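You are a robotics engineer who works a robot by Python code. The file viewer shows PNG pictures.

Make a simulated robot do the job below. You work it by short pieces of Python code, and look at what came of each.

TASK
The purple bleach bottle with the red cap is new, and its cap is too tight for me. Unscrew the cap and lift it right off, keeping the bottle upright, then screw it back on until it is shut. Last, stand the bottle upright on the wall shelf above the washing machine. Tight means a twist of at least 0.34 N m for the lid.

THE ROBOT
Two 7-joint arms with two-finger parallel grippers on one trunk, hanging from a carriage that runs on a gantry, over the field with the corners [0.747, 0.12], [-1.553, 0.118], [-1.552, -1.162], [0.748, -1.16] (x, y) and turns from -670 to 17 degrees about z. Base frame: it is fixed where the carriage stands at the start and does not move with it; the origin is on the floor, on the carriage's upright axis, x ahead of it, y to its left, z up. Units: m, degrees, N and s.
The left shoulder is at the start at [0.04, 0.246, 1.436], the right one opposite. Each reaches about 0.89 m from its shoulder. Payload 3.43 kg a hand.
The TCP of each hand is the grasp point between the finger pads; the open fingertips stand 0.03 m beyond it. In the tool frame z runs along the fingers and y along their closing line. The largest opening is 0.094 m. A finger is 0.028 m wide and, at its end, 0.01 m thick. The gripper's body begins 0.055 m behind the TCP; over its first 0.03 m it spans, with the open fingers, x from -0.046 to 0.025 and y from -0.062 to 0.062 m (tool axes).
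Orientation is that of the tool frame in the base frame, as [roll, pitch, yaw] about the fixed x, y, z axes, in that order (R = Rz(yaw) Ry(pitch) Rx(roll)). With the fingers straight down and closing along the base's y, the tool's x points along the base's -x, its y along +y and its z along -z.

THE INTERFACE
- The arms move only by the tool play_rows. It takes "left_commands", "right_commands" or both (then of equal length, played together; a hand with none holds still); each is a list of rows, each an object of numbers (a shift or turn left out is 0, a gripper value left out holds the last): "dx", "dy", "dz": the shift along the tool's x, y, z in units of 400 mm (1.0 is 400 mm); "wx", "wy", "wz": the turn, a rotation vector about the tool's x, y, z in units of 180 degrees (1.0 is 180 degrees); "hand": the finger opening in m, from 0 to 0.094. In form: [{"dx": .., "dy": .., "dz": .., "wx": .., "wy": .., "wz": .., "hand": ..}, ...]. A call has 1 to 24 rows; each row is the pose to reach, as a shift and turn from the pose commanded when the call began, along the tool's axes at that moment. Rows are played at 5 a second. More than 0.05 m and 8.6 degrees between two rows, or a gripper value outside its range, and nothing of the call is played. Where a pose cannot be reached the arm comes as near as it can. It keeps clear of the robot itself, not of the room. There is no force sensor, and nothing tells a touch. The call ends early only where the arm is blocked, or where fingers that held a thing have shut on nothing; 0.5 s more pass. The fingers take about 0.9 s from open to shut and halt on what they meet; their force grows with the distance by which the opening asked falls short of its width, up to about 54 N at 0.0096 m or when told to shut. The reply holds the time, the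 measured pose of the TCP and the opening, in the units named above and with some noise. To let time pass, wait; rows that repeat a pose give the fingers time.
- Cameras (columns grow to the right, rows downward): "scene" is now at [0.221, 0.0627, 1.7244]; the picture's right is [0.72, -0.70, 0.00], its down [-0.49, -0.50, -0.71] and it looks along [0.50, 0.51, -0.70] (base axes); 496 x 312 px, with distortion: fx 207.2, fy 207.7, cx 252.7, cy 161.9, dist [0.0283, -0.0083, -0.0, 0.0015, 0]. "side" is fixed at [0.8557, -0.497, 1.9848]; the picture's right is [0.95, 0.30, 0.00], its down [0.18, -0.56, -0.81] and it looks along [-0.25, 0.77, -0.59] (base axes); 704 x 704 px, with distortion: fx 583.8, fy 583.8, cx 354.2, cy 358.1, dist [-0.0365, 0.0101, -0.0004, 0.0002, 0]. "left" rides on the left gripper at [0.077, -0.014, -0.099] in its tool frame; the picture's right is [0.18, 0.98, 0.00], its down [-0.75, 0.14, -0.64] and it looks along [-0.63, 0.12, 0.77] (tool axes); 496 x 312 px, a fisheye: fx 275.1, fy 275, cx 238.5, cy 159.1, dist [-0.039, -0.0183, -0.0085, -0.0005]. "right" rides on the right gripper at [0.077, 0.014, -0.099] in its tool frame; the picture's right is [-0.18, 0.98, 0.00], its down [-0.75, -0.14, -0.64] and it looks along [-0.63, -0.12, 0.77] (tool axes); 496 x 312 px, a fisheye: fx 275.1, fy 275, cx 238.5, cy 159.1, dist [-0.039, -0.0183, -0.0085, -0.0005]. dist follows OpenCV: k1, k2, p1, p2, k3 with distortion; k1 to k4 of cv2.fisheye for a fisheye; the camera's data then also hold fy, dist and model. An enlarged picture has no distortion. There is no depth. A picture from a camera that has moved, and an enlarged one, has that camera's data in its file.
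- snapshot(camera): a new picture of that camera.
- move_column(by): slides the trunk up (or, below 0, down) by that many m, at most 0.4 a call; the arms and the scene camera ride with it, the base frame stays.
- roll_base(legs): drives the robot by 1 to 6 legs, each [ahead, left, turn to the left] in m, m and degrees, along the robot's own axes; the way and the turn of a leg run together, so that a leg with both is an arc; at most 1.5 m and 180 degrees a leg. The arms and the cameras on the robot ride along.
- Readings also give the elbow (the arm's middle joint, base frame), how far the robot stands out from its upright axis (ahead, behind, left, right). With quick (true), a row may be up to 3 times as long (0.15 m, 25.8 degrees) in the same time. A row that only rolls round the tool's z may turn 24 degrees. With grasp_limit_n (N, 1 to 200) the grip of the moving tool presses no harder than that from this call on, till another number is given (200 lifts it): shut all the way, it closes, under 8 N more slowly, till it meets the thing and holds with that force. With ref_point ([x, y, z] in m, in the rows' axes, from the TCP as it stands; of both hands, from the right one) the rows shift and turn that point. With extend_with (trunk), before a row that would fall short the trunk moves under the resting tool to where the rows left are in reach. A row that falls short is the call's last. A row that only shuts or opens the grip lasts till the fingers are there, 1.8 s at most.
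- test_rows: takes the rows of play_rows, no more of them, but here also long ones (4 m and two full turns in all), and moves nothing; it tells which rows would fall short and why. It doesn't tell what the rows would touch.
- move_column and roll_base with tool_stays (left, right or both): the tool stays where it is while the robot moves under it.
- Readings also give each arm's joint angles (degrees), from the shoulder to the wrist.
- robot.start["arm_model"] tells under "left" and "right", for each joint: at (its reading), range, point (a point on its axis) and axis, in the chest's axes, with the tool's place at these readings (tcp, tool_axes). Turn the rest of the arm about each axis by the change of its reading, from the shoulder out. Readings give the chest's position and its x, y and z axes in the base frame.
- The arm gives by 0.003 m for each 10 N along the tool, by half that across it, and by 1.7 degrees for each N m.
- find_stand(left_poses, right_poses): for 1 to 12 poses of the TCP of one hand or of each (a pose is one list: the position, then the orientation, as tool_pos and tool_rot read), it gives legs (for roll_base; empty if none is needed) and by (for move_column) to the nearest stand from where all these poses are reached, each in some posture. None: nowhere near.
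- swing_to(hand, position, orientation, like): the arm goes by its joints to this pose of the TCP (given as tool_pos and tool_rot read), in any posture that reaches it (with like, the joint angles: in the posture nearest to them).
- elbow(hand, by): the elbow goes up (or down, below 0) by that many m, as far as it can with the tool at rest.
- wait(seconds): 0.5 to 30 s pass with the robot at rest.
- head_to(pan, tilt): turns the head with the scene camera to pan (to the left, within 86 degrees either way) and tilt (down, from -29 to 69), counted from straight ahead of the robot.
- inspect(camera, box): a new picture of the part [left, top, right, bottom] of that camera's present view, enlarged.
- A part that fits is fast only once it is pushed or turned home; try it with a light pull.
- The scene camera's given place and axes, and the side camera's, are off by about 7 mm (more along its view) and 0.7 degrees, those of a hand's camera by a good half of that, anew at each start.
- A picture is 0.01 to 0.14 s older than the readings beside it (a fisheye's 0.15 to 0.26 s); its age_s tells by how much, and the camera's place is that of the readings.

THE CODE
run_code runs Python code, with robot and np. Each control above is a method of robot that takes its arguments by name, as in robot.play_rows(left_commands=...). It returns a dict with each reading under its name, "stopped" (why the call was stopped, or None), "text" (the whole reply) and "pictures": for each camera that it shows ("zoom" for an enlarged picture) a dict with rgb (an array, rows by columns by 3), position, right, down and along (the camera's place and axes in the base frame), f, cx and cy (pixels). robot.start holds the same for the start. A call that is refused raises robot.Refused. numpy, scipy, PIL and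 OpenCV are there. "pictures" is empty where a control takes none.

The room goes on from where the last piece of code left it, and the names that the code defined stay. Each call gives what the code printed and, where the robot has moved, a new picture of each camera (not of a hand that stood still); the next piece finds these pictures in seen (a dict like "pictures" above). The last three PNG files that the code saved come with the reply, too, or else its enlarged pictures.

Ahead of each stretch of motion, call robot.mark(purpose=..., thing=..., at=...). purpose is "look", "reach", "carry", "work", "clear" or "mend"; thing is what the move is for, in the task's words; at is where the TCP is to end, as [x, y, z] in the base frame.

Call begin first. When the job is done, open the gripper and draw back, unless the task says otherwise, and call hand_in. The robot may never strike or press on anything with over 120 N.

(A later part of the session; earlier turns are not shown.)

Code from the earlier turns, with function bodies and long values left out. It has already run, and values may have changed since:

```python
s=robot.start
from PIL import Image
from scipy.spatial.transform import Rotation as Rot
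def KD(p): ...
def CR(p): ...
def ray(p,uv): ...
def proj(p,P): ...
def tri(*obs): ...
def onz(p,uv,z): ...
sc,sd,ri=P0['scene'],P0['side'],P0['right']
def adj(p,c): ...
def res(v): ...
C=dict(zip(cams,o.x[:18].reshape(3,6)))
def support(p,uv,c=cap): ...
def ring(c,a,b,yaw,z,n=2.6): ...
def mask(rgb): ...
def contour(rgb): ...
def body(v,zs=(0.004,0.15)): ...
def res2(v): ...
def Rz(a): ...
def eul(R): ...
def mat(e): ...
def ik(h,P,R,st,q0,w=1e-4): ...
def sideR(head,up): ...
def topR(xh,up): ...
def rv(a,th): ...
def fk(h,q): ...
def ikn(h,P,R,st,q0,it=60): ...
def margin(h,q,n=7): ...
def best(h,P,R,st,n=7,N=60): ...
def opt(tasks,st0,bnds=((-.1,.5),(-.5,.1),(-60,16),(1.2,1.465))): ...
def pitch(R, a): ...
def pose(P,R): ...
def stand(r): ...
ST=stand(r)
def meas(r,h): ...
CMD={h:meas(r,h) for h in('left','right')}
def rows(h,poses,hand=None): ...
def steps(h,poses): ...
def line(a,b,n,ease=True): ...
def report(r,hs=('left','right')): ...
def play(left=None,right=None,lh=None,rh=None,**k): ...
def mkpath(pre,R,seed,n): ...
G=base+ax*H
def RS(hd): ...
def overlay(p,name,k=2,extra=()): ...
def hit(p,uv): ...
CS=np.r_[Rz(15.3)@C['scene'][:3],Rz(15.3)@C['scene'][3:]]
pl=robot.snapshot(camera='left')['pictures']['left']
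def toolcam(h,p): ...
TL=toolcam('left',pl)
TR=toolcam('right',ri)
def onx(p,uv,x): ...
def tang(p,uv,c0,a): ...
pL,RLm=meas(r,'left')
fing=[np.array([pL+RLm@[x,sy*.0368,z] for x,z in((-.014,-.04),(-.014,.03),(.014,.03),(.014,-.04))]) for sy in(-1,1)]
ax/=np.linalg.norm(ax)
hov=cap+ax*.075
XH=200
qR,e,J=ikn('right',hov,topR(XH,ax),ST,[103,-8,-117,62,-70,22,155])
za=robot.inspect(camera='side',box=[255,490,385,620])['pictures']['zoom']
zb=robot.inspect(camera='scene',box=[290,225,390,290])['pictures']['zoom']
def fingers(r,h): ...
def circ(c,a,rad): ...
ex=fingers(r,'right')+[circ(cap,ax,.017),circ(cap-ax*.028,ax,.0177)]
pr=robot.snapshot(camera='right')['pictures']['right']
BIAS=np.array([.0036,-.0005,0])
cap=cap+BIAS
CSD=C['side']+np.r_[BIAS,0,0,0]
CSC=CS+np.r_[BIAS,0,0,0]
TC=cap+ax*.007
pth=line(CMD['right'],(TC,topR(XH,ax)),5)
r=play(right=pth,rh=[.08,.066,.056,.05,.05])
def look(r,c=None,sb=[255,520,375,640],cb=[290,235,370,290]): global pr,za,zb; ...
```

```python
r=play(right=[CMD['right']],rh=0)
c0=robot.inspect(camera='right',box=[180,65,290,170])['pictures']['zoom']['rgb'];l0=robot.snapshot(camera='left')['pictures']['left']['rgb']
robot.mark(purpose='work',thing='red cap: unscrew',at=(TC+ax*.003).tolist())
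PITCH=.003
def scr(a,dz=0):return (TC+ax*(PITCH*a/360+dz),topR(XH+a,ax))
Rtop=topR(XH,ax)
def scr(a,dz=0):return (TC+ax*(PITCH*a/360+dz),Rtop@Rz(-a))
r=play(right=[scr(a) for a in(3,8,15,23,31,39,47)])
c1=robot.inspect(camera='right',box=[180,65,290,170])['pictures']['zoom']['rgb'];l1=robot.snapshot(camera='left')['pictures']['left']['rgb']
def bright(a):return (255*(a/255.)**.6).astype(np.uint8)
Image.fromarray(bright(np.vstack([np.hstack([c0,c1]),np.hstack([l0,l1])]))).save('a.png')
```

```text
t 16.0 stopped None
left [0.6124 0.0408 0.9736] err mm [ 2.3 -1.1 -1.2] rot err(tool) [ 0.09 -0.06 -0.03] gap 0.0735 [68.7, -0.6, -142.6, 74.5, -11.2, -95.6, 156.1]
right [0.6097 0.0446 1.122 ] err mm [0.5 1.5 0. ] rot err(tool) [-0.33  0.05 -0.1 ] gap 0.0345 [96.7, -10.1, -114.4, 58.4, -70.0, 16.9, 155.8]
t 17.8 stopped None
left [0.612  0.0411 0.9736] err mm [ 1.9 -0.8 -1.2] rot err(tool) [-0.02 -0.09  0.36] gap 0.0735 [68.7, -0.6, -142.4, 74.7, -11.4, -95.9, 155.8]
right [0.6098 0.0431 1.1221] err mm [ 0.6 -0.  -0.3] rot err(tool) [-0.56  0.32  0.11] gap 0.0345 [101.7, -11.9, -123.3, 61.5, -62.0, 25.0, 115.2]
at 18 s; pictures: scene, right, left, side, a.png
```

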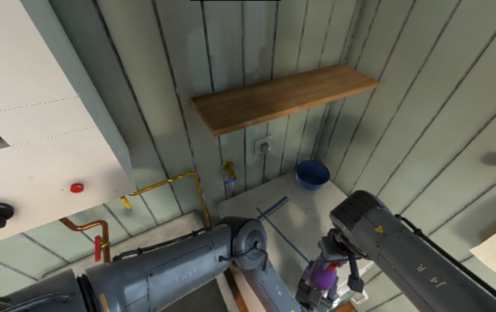

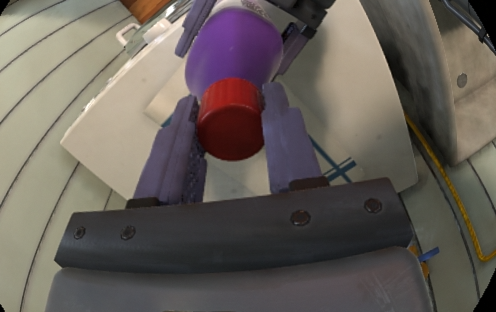

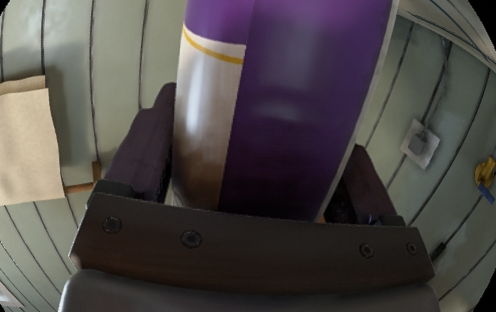

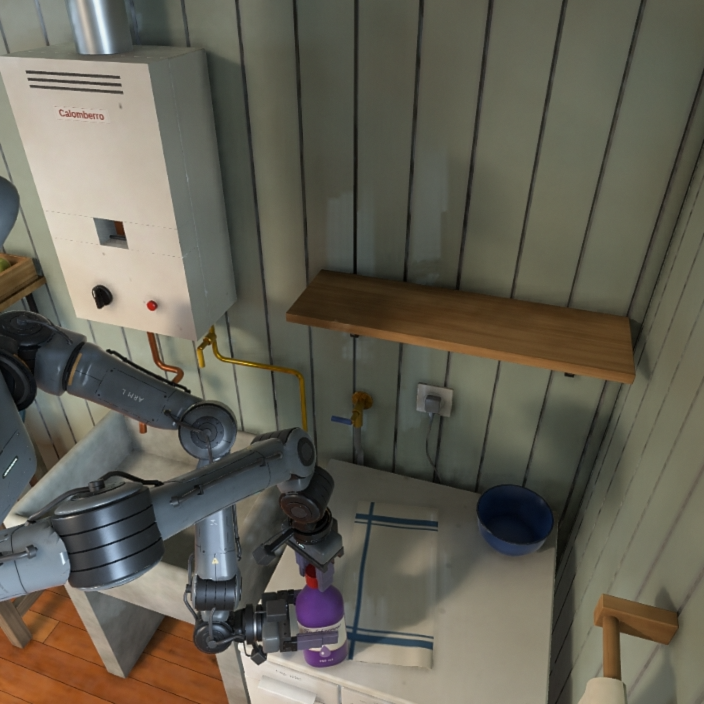

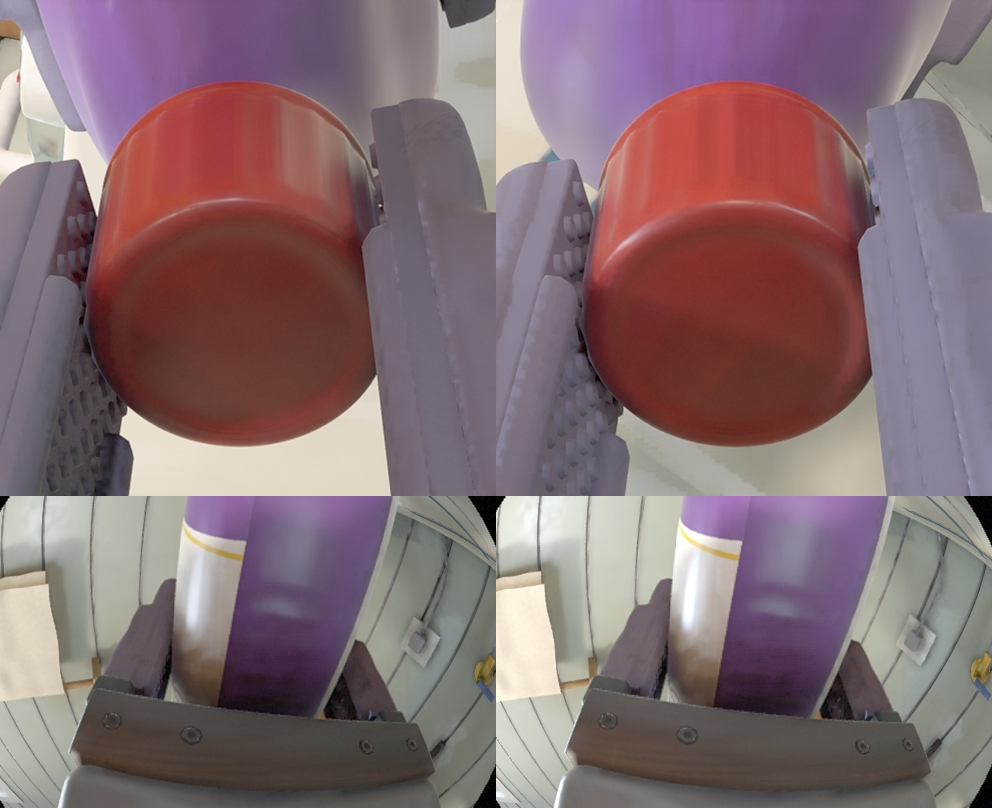

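```python
r=play(right=[scr(a) for a in np.linspace(47,190,9)[1:]])
if not r['stopped']:
    pth=[scr(a) for a in np.linspace(190,325,9)[1:]]
    print(robot.test_rows(right_commands=rows('right',pth))['text'])
    r=play(right=pth)
look(r)
```

```text
t 19.8 stopped None
left [0.6125 0.0425 0.973 ] err mm [ 2.4  0.6 -1.8] rot err(tool) [-0.13  0.25  0.68] gap 0.0735 [68.8, -0.3, -142.1, 74.8, -11.6, -95.4, 155.4]
right [0.61   0.0411 1.1235] err mm [ 0.8 -2.  -0.1] rot err(tool) [-0.89 -0.21  0.11] gap 0.0343 [103.3, -13.1, -126.1, 62.5, -60.1, 26.6, -25.6]
every row is in reach
t 22.0 stopped None
left [0.6125 0.0441 0.9741] err mm [ 2.4  2.2 -0.7] rot err(tool) [-0.01 -0.06  0.05] gap 0.0735 [68.7, -0.6, -142.6, 74.6, -11.2, -95.7, 156.1]
right [0.609  0.044  1.1258] err mm [-0.1  0.9  1.1] rot err(tool) [-0.04 -0.04 -0.12] gap 0.0343 [106.1, -13.7, -130.8, 65.1, -53.4, 29.7, -156.1]
at 22 s; pictures: scene, right, left, side, a.png, b.png, c.png
```

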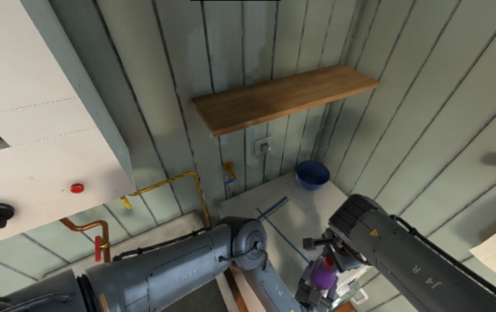

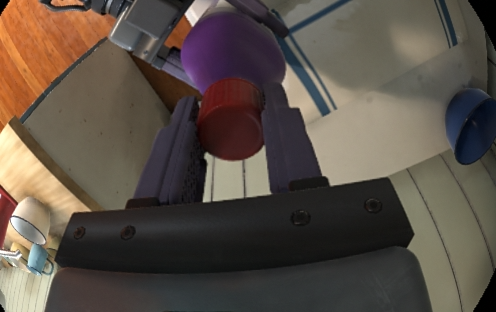

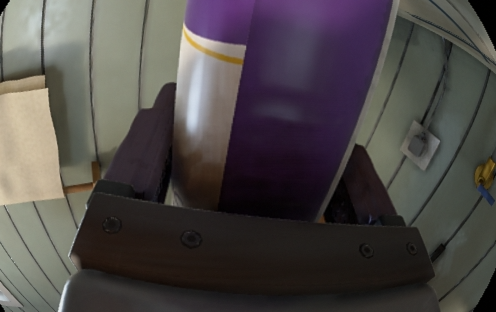

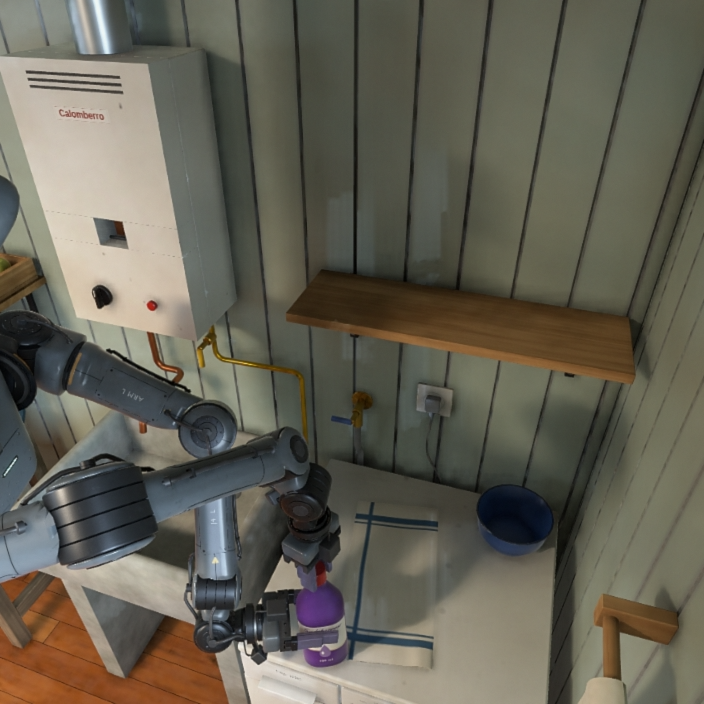

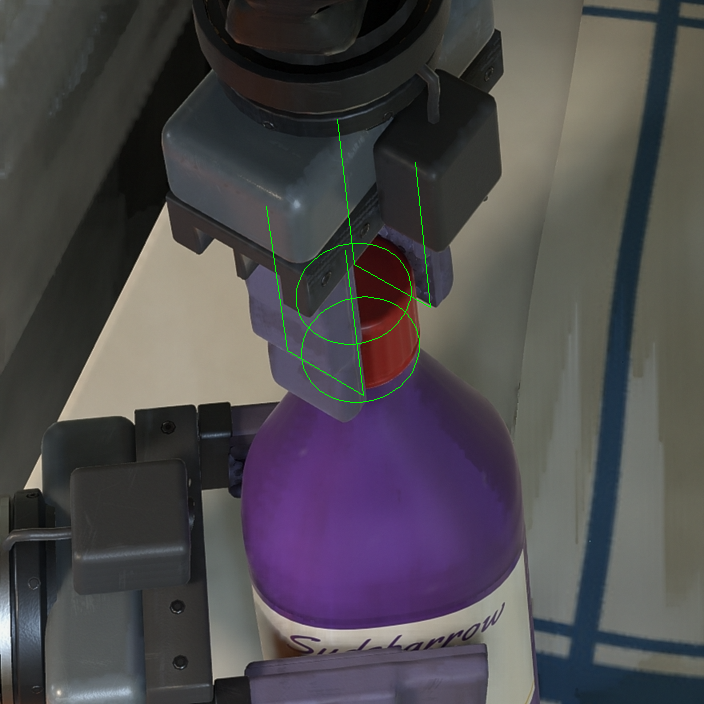

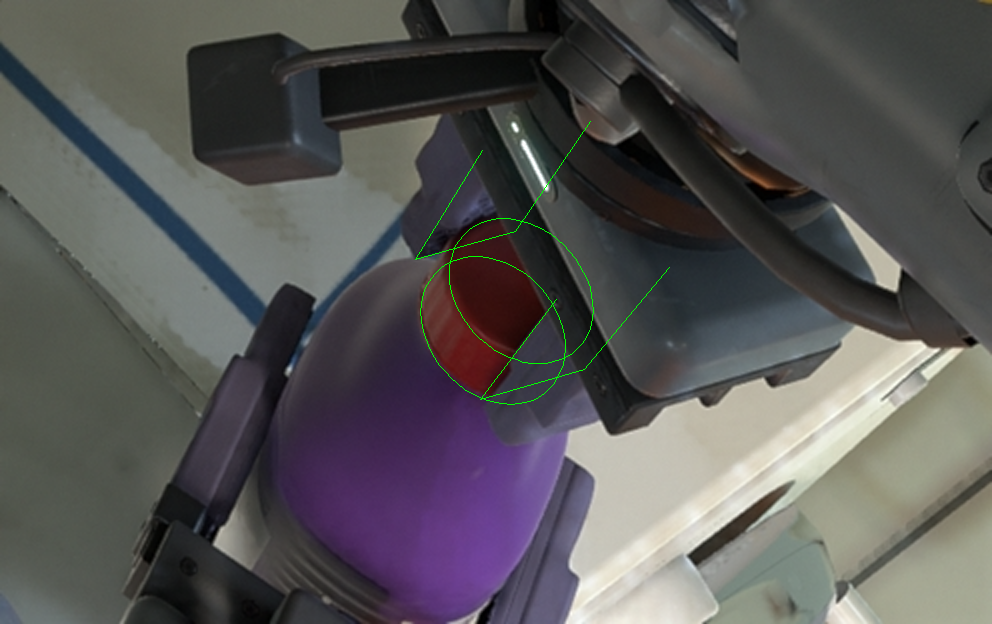

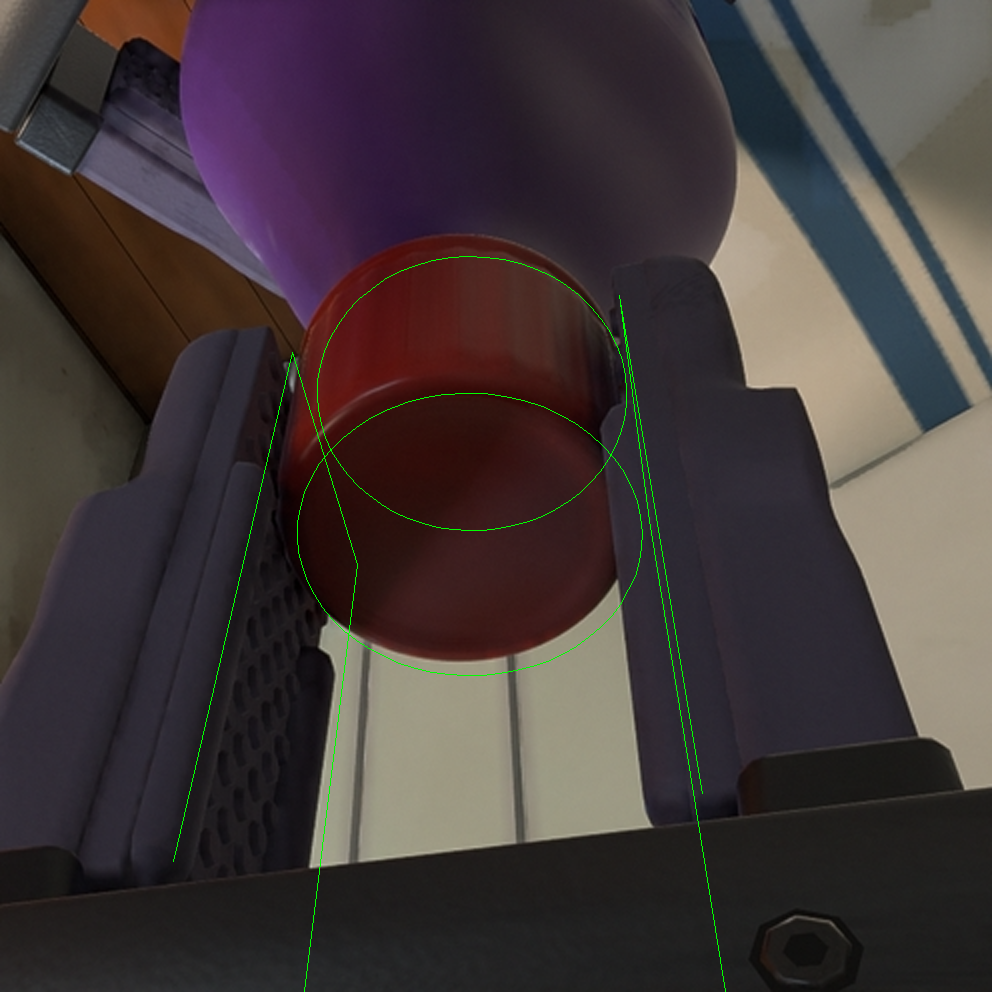

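```python
r=play(right=[scr(331,.001),scr(335,.002),scr(335,.004),scr(335,.006)])
look(r)
```

```text
t 23.0 stopped None
left [0.6127 0.044  0.974 ] err mm [ 2.6  2.1 -0.8] rot err(tool) [-0.02 -0.07  0.16] gap 0.0735 [68.7, -0.6, -142.5, 74.6, -11.3, -95.6, 156.0]
right [0.6095 0.0429 1.1297] err mm [ 0.6 -0.1 -1.1] rot err(tool) [ 0.03  0.15 -0.01] gap 0.0343 [107.9, -14.1, -132.6, 66.2, -50.9, 31.6, -163.9]
at 23 s; pictures: scene, right, side, a.png, b.png, c.png
```

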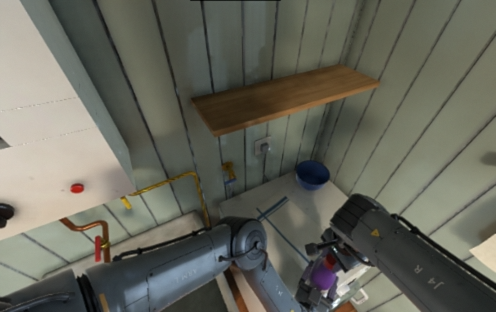

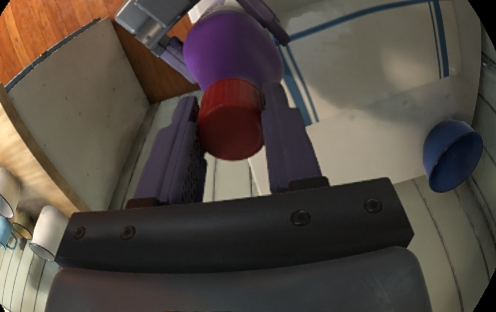

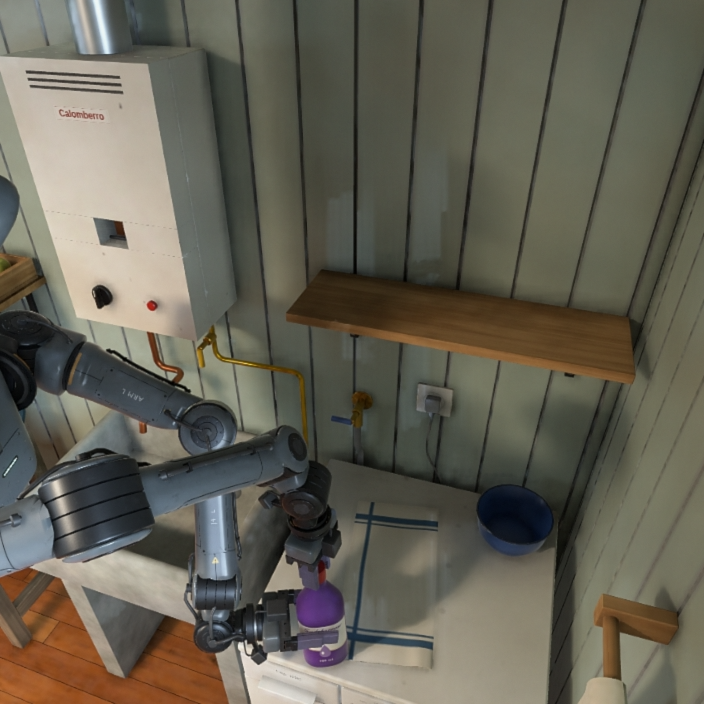

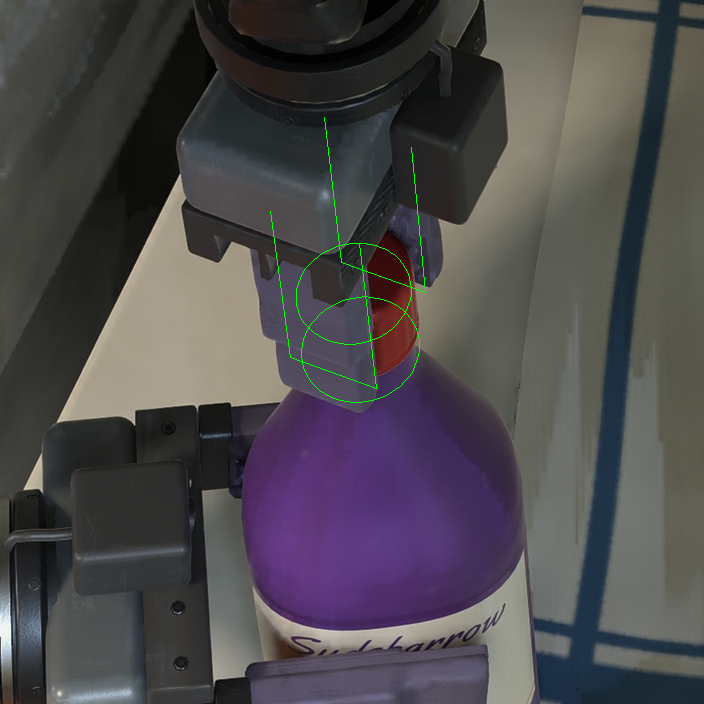

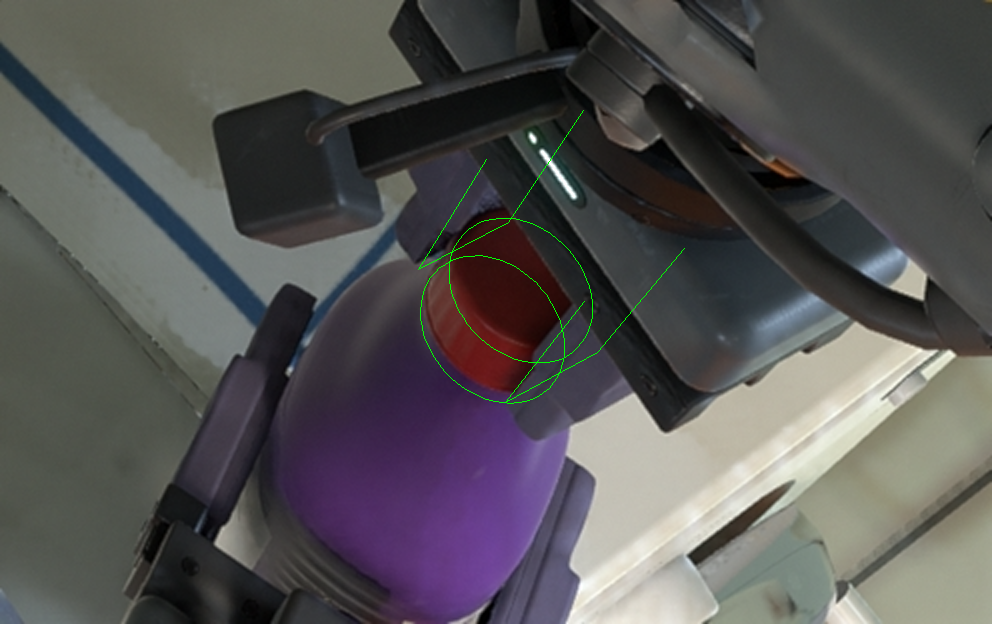

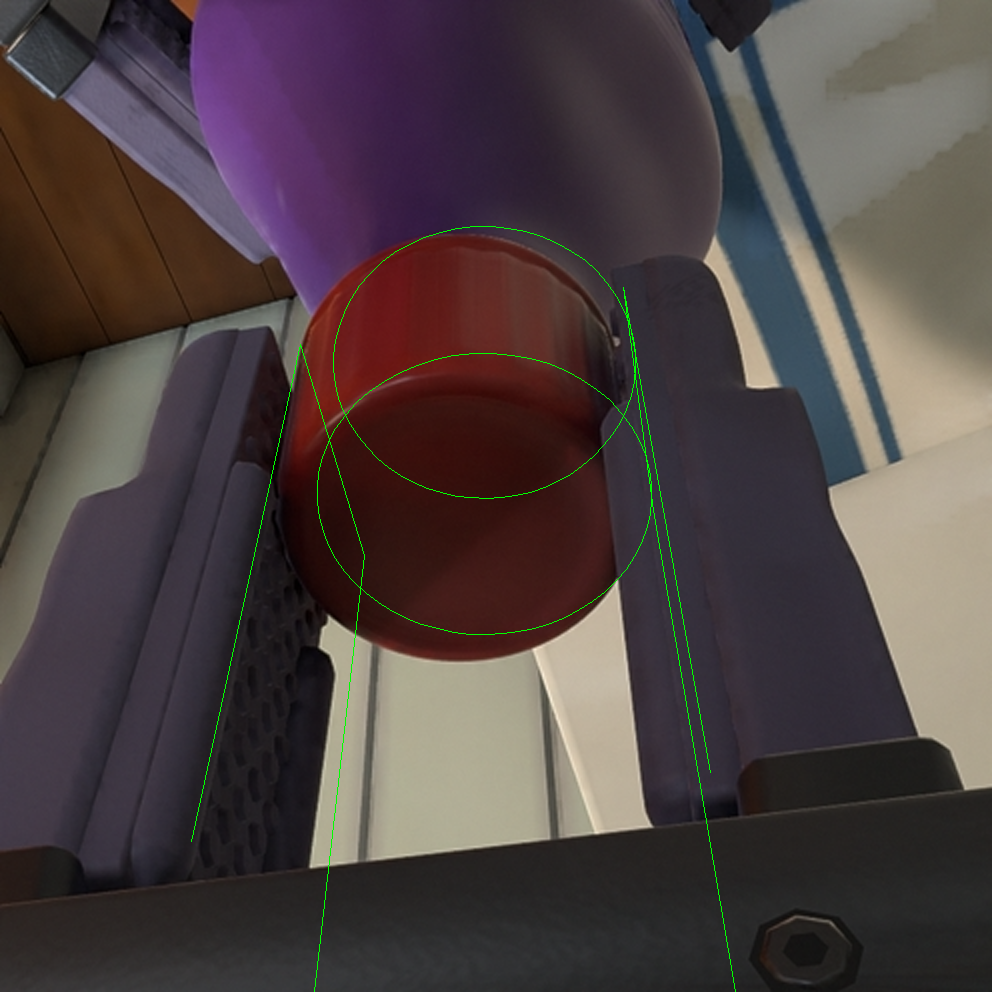

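```python
pth=[scr(335,d) for d in(.012,.022,.036,.055,.072,.082)]
print(robot.test_rows(right_commands=rows('right',pth))['text'])
robot.mark(purpose='work',thing='red cap: lift it right off',at=pth[-1][0].tolist())
r=play(right=pth)
look(r,sb=[255,500,375,620],cb=[290,225,380,290])
pr=robot.inspect(camera='right',box=[165,10,305,170])['pictures']['zoom'];overlay(pr,'c.png',2,[circ(cap-ax*.003,ax,.014)])
```

```text
every row is in reach
t 24.7 stopped None
left [0.6127 0.0439 0.974 ] err mm [ 2.6  2.  -0.8] rot err(tool) [-0.02  0.03  0.16] gap 0.0735 [68.7, -0.6, -142.5, 74.6, -11.3, -95.6, 156.0]
right [0.6059 0.0409 1.208 ] err mm [-0.2 -1.1  1.3] rot err(tool) [-0.07  0.14  0.19] gap 0.0343 [116.8, -12.1, -128.9, 70.2, -54.3, 36.9, -163.7]
at 25 s; pictures: scene, right, side, a.png, b.png, c.png
```

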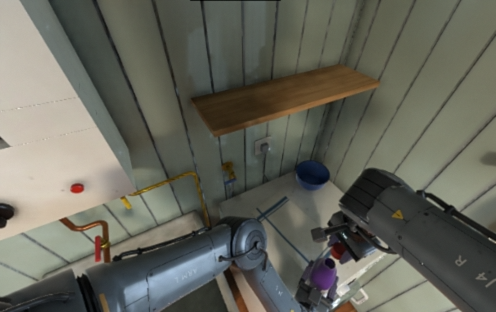

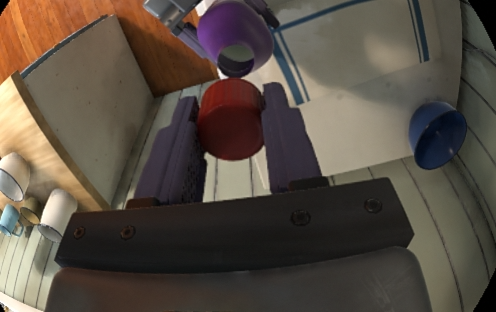

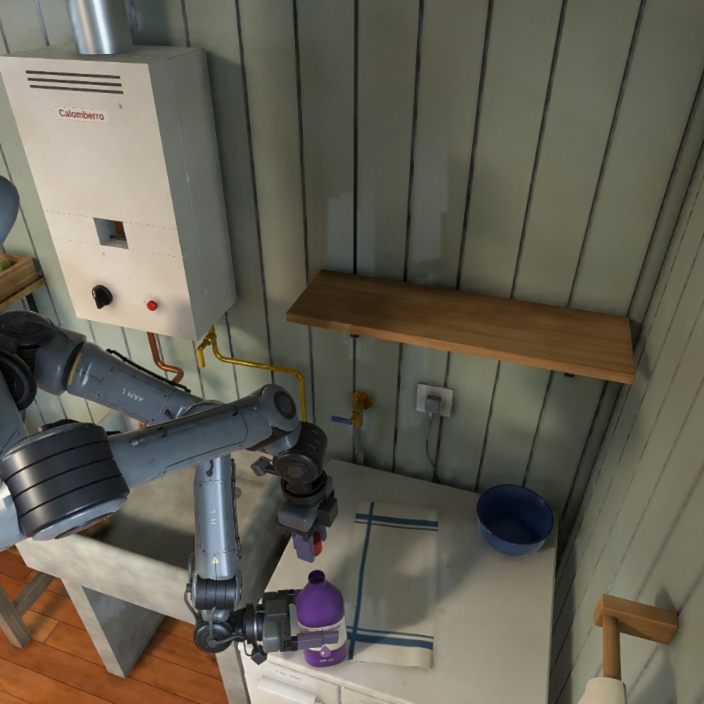

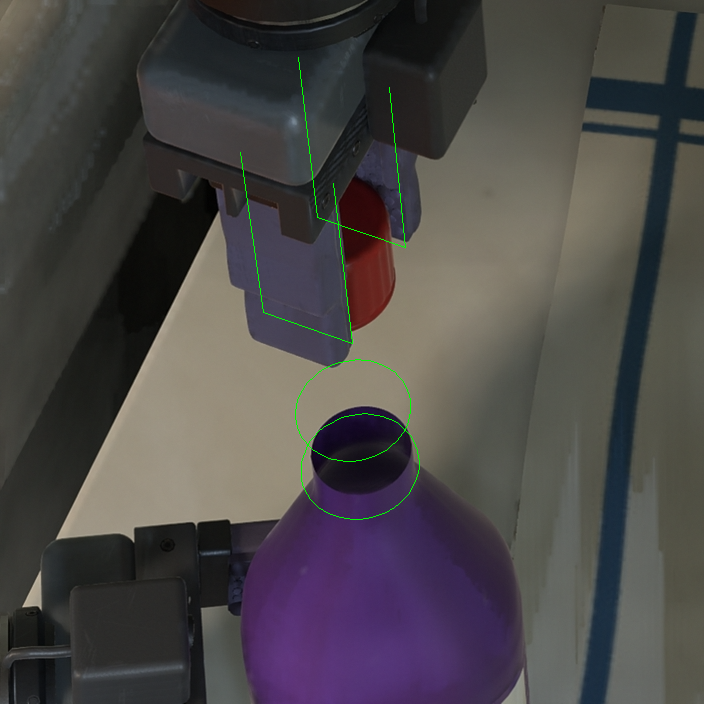

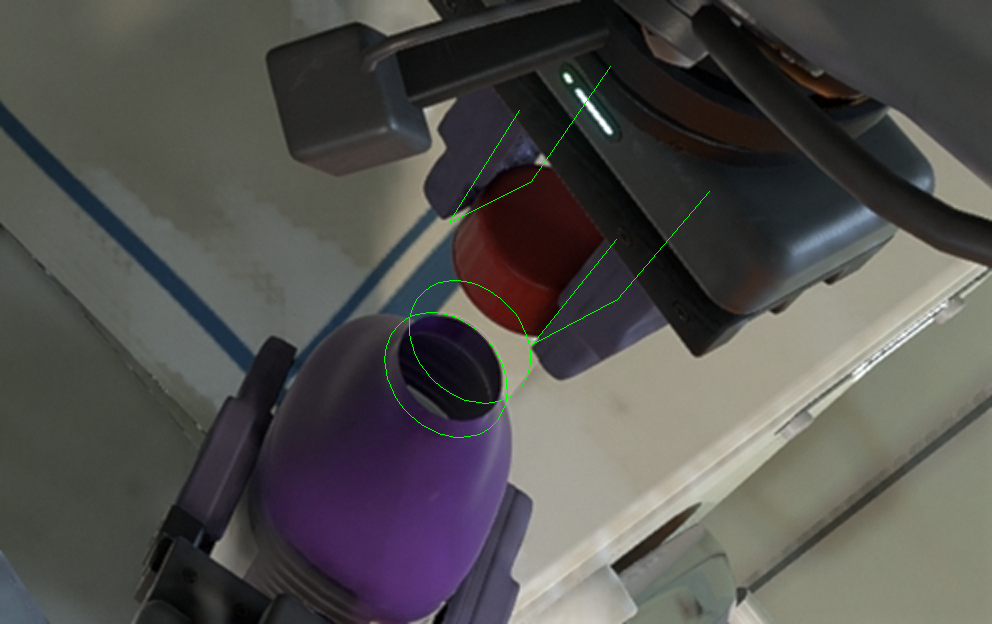

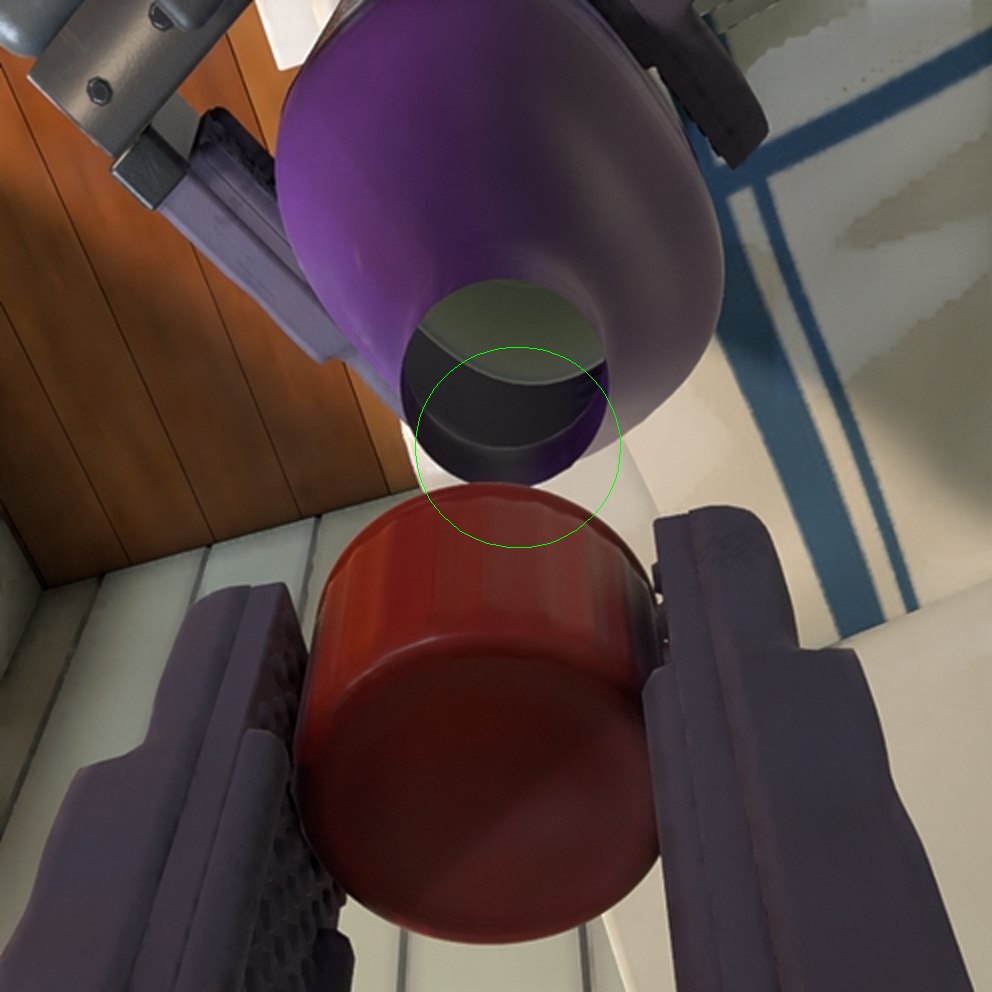

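```python
N,e=tri((za,(361.5,450)),(zb,(224.8,183.3)));d=N-cap;off=d-ax*(d@ax);print(N,e,d@ax,off)
off=np.clip(off,-.0015,.0015)*.7
TC=cap+ax*.007+off
robot.mark(purpose='carry',thing='red cap: set it back on the bottle',at=scr(335)[0].tolist())
pth=[scr(335,d) for d in(.078,.068,.054,.04,.027,.017,.010,.005,.002,0)]
r=play(right=pth)
look(r)
```

```text
[0.6105 0.0439 1.0933] [0.0008, 0.0008] -0.021776265060142803 [0.0002 0.0005 0.    ]
t 27.1 stopped None
left [0.6125 0.044  0.974 ] err mm [ 2.4  2.1 -0.8] rot err(tool) [-0.01  0.14  0.06] gap 0.0735 [68.7, -0.5, -142.5, 74.7, -11.2, -95.6, 156.0]
right [0.6097 0.043  1.125 ] err mm [ 0.4 -0.4  0.2] rot err(tool) [-0.07 -0.26  0.18] gap 0.0343 [107.6, -14.4, -133.4, 66.2, -50.0, 31.2, -163.2]
at 27 s; pictures: scene, right, side, a.png, b.png, c.png
```

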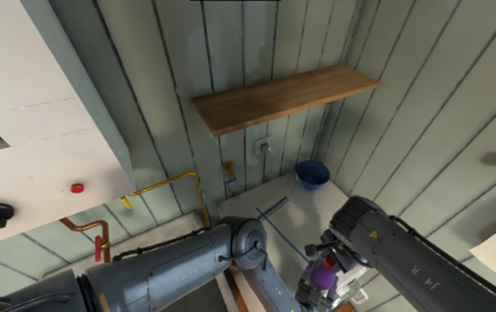

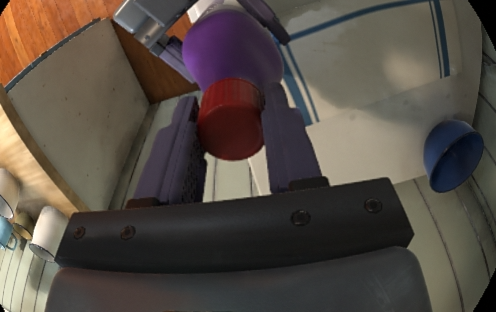

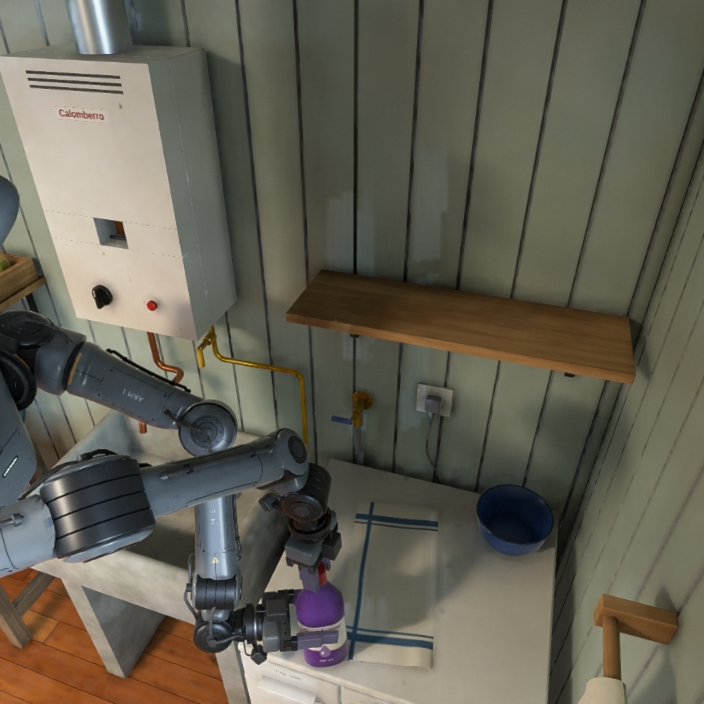

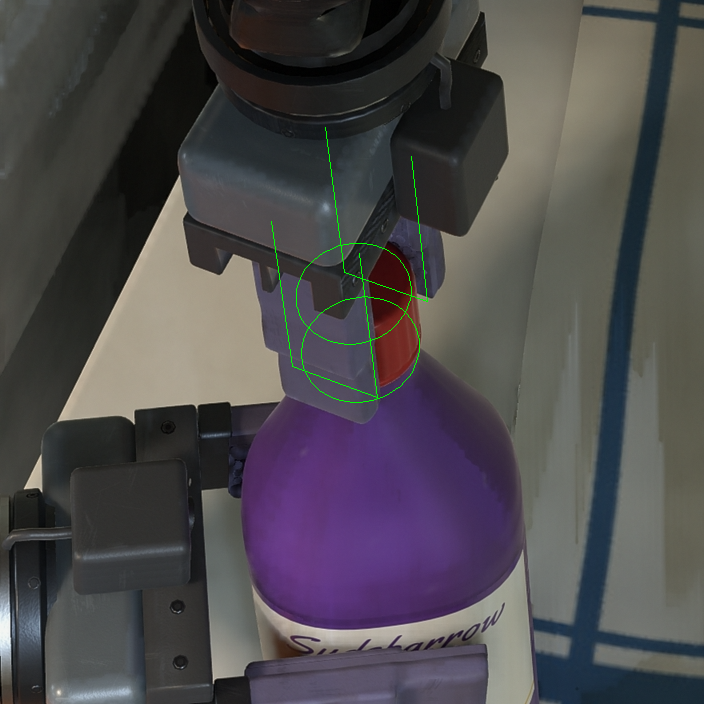

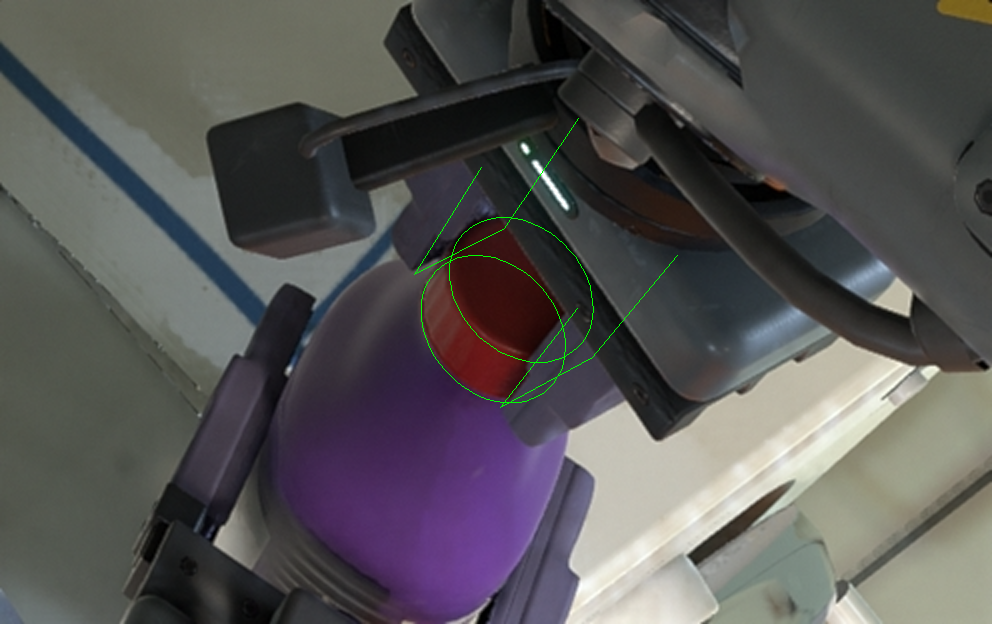

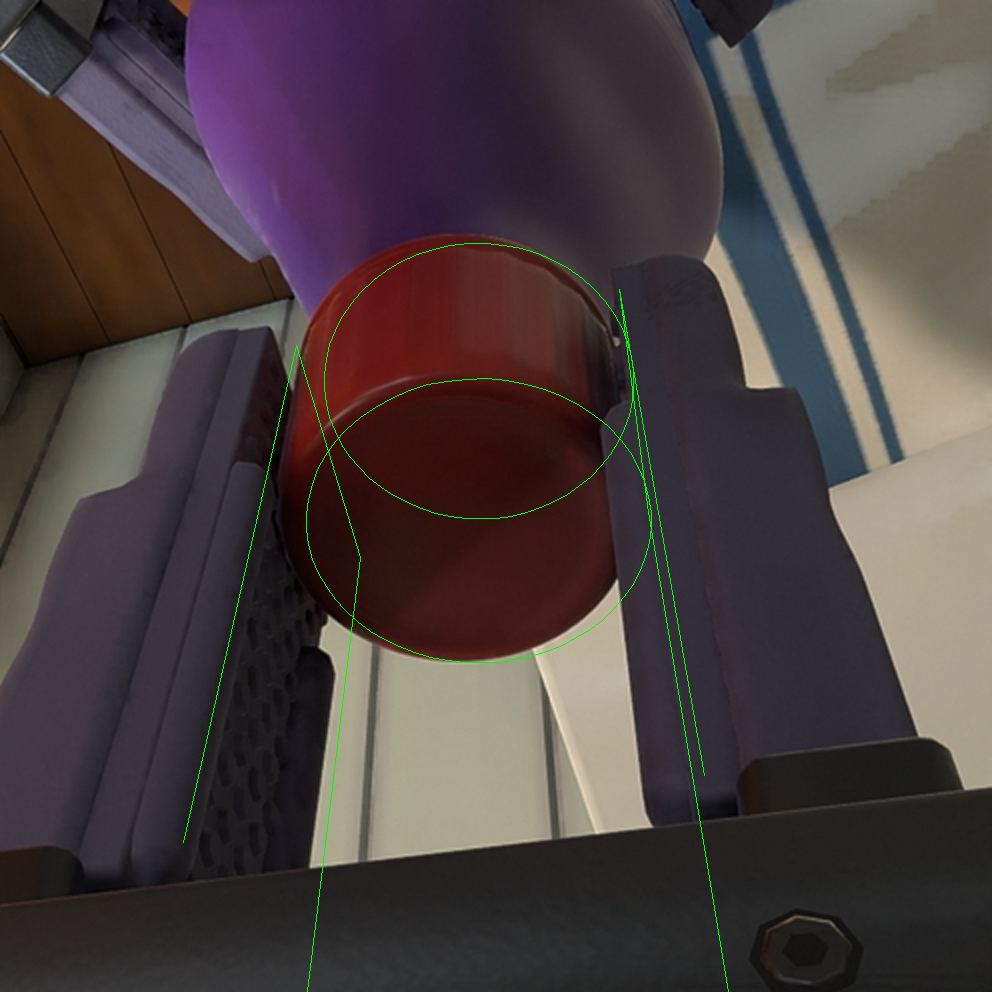

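```python
robot.mark(purpose='work',thing='red cap: screw it back on',at=TC.tolist())
DZ=-.0015
r=play(right=[scr(330,DZ)]+[scr(a,DZ) for a in np.linspace(330,210,8)[1:]],rh=0,grasp_limit_n=28)
if not r['stopped']:
    r=play(right=[scr(a,DZ) for a in np.linspace(210,95,8)[1:]])
look(r)
```

```text
t 29.1 stopped None
left [0.6125 0.0421 0.9742] err mm [ 2.4  0.2 -0.6] rot err(tool) [0.18 0.21 0.37] gap 0.0735 [68.9, -0.3, -142.3, 75.0, -11.4, -95.4, 155.7]
right [0.6099 0.0432 1.1233] err mm [ 0.5 -0.2  1. ] rot err(tool) [-0.86 -0.14  0.22] gap 0.0347 [95.0, -10.2, -110.6, 56.7, -74.2, 13.2, -56.3]
t 30.8 stopped None
left [0.6115 0.0413 0.9733] err mm [ 1.4 -0.6 -1.5] rot err(tool) [-0.03 -0.14  0.62] gap 0.0735 [69.1, -0.3, -142.3, 75.3, -11.6, -96.0, 155.6]
right [0.6089 0.0431 1.1225] err mm [-0.5 -0.3  1.2] rot err(tool) [-0.44  0.29  0.19] gap 0.0347 [96.0, -10.3, -112.2, 57.2, -72.8, 15.7, 59.5]
at 31 s; pictures: scene, right, left, side, a.png, b.png, c.png
```

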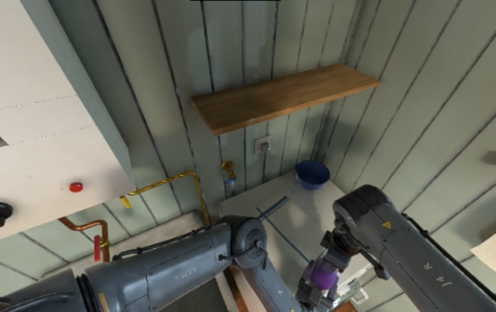

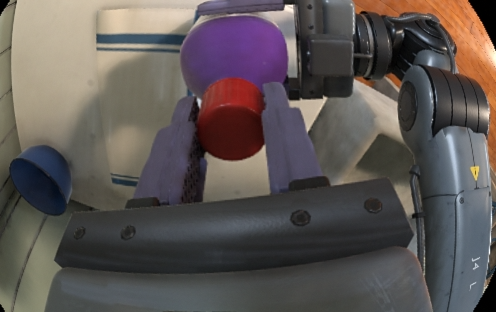

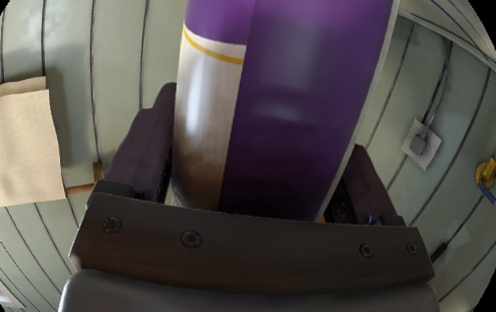

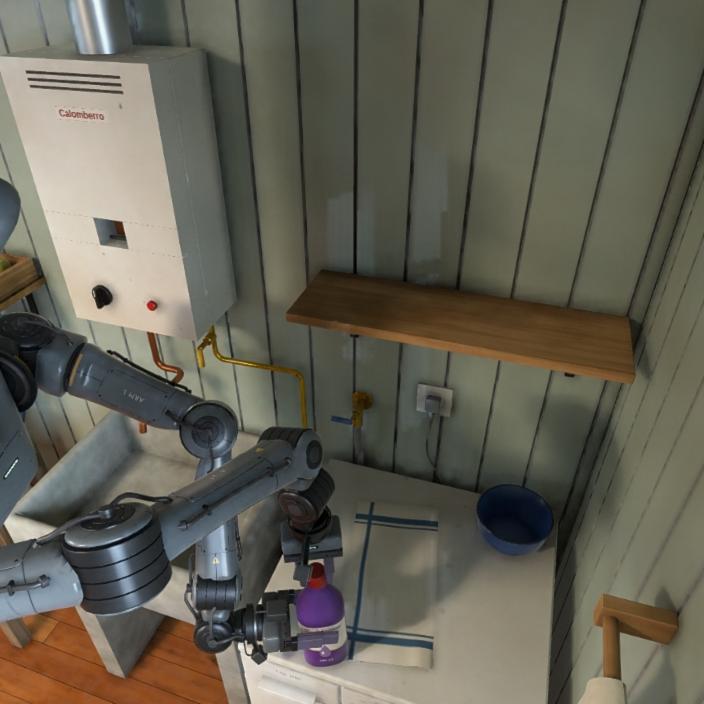

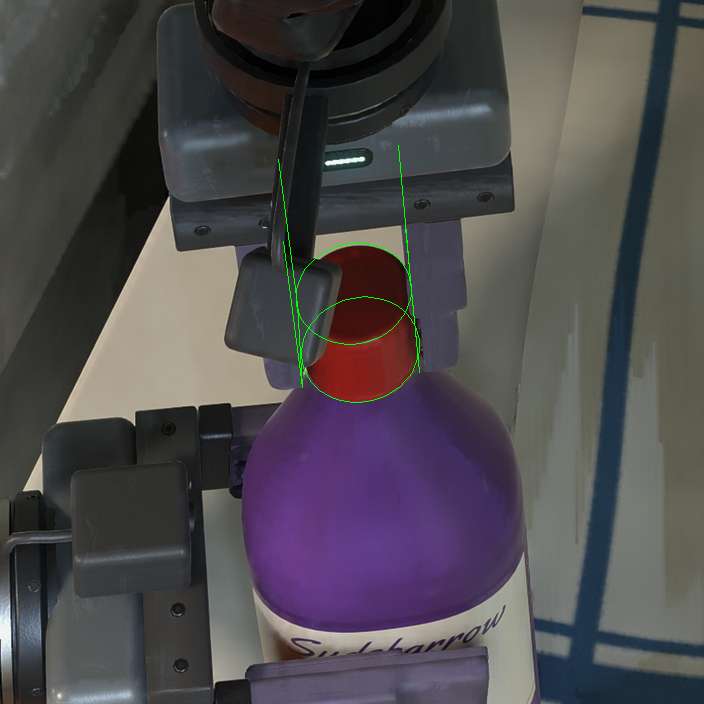

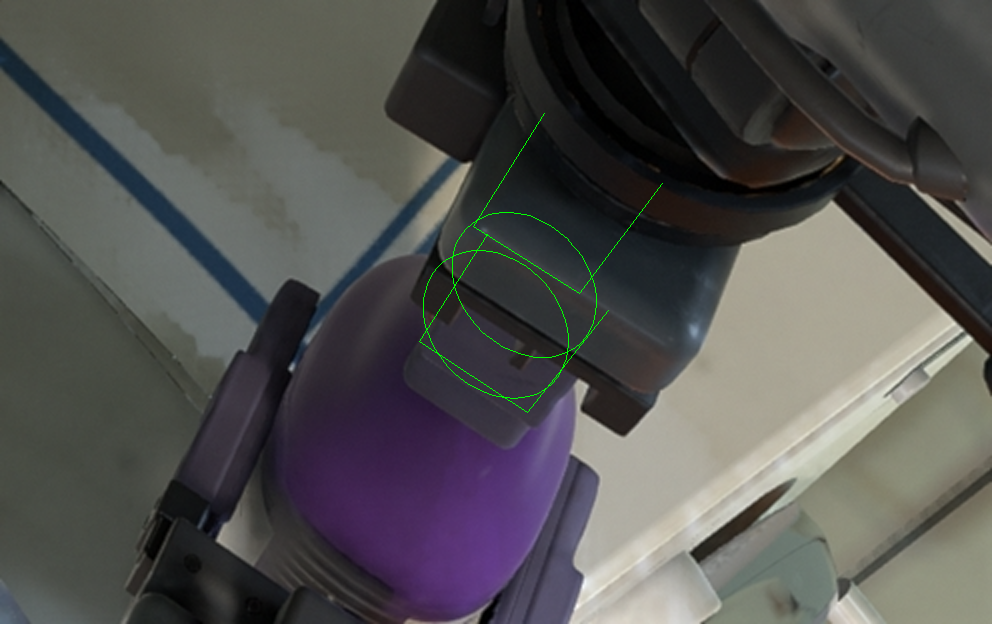

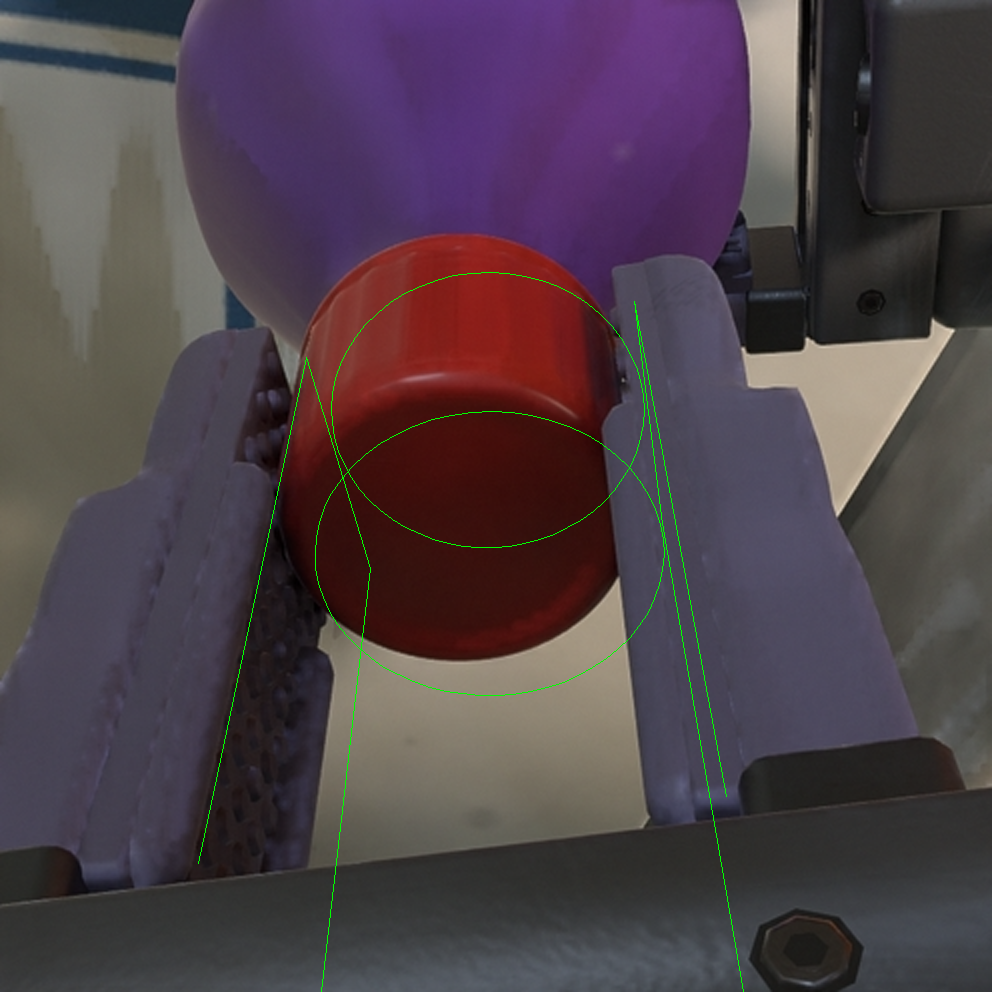

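```python
def twist(r):
    return np.degrees(Rot.from_matrix(CMD['right'][1].T@meas(r,'right')[1]).as_rotvec())[2]
ang=95
while ang>0:
    r=play(right=[scr(ang-d,-.001) for d in(8,16,24)]);ang-=24;print(ang,twist(r))
    if r['stopped'] or twist(r)<-.55:break
look(r)
```

```text
t 31.8 stopped None
left [0.6113 0.0412 0.9734] err mm [ 1.2 -0.7 -1.4] rot err(tool) [ 1.08 -0.19  0.38] gap 0.0735 [69.6, -0.5, -143.2, 75.8, -11.3, -95.7, 156.3]
right [0.6086 0.0435 1.1224] err mm [-0.8  0.1  0.8] rot err(tool) [ 0.06  0.18 -0.69] gap 0.0347 [95.0, -9.8, -110.2, 56.9, -74.0, 13.6, 81.7]
71 -0.693652409356324
at 32 s; pictures: scene, right, left, side, a.png, b.png, c.png
```

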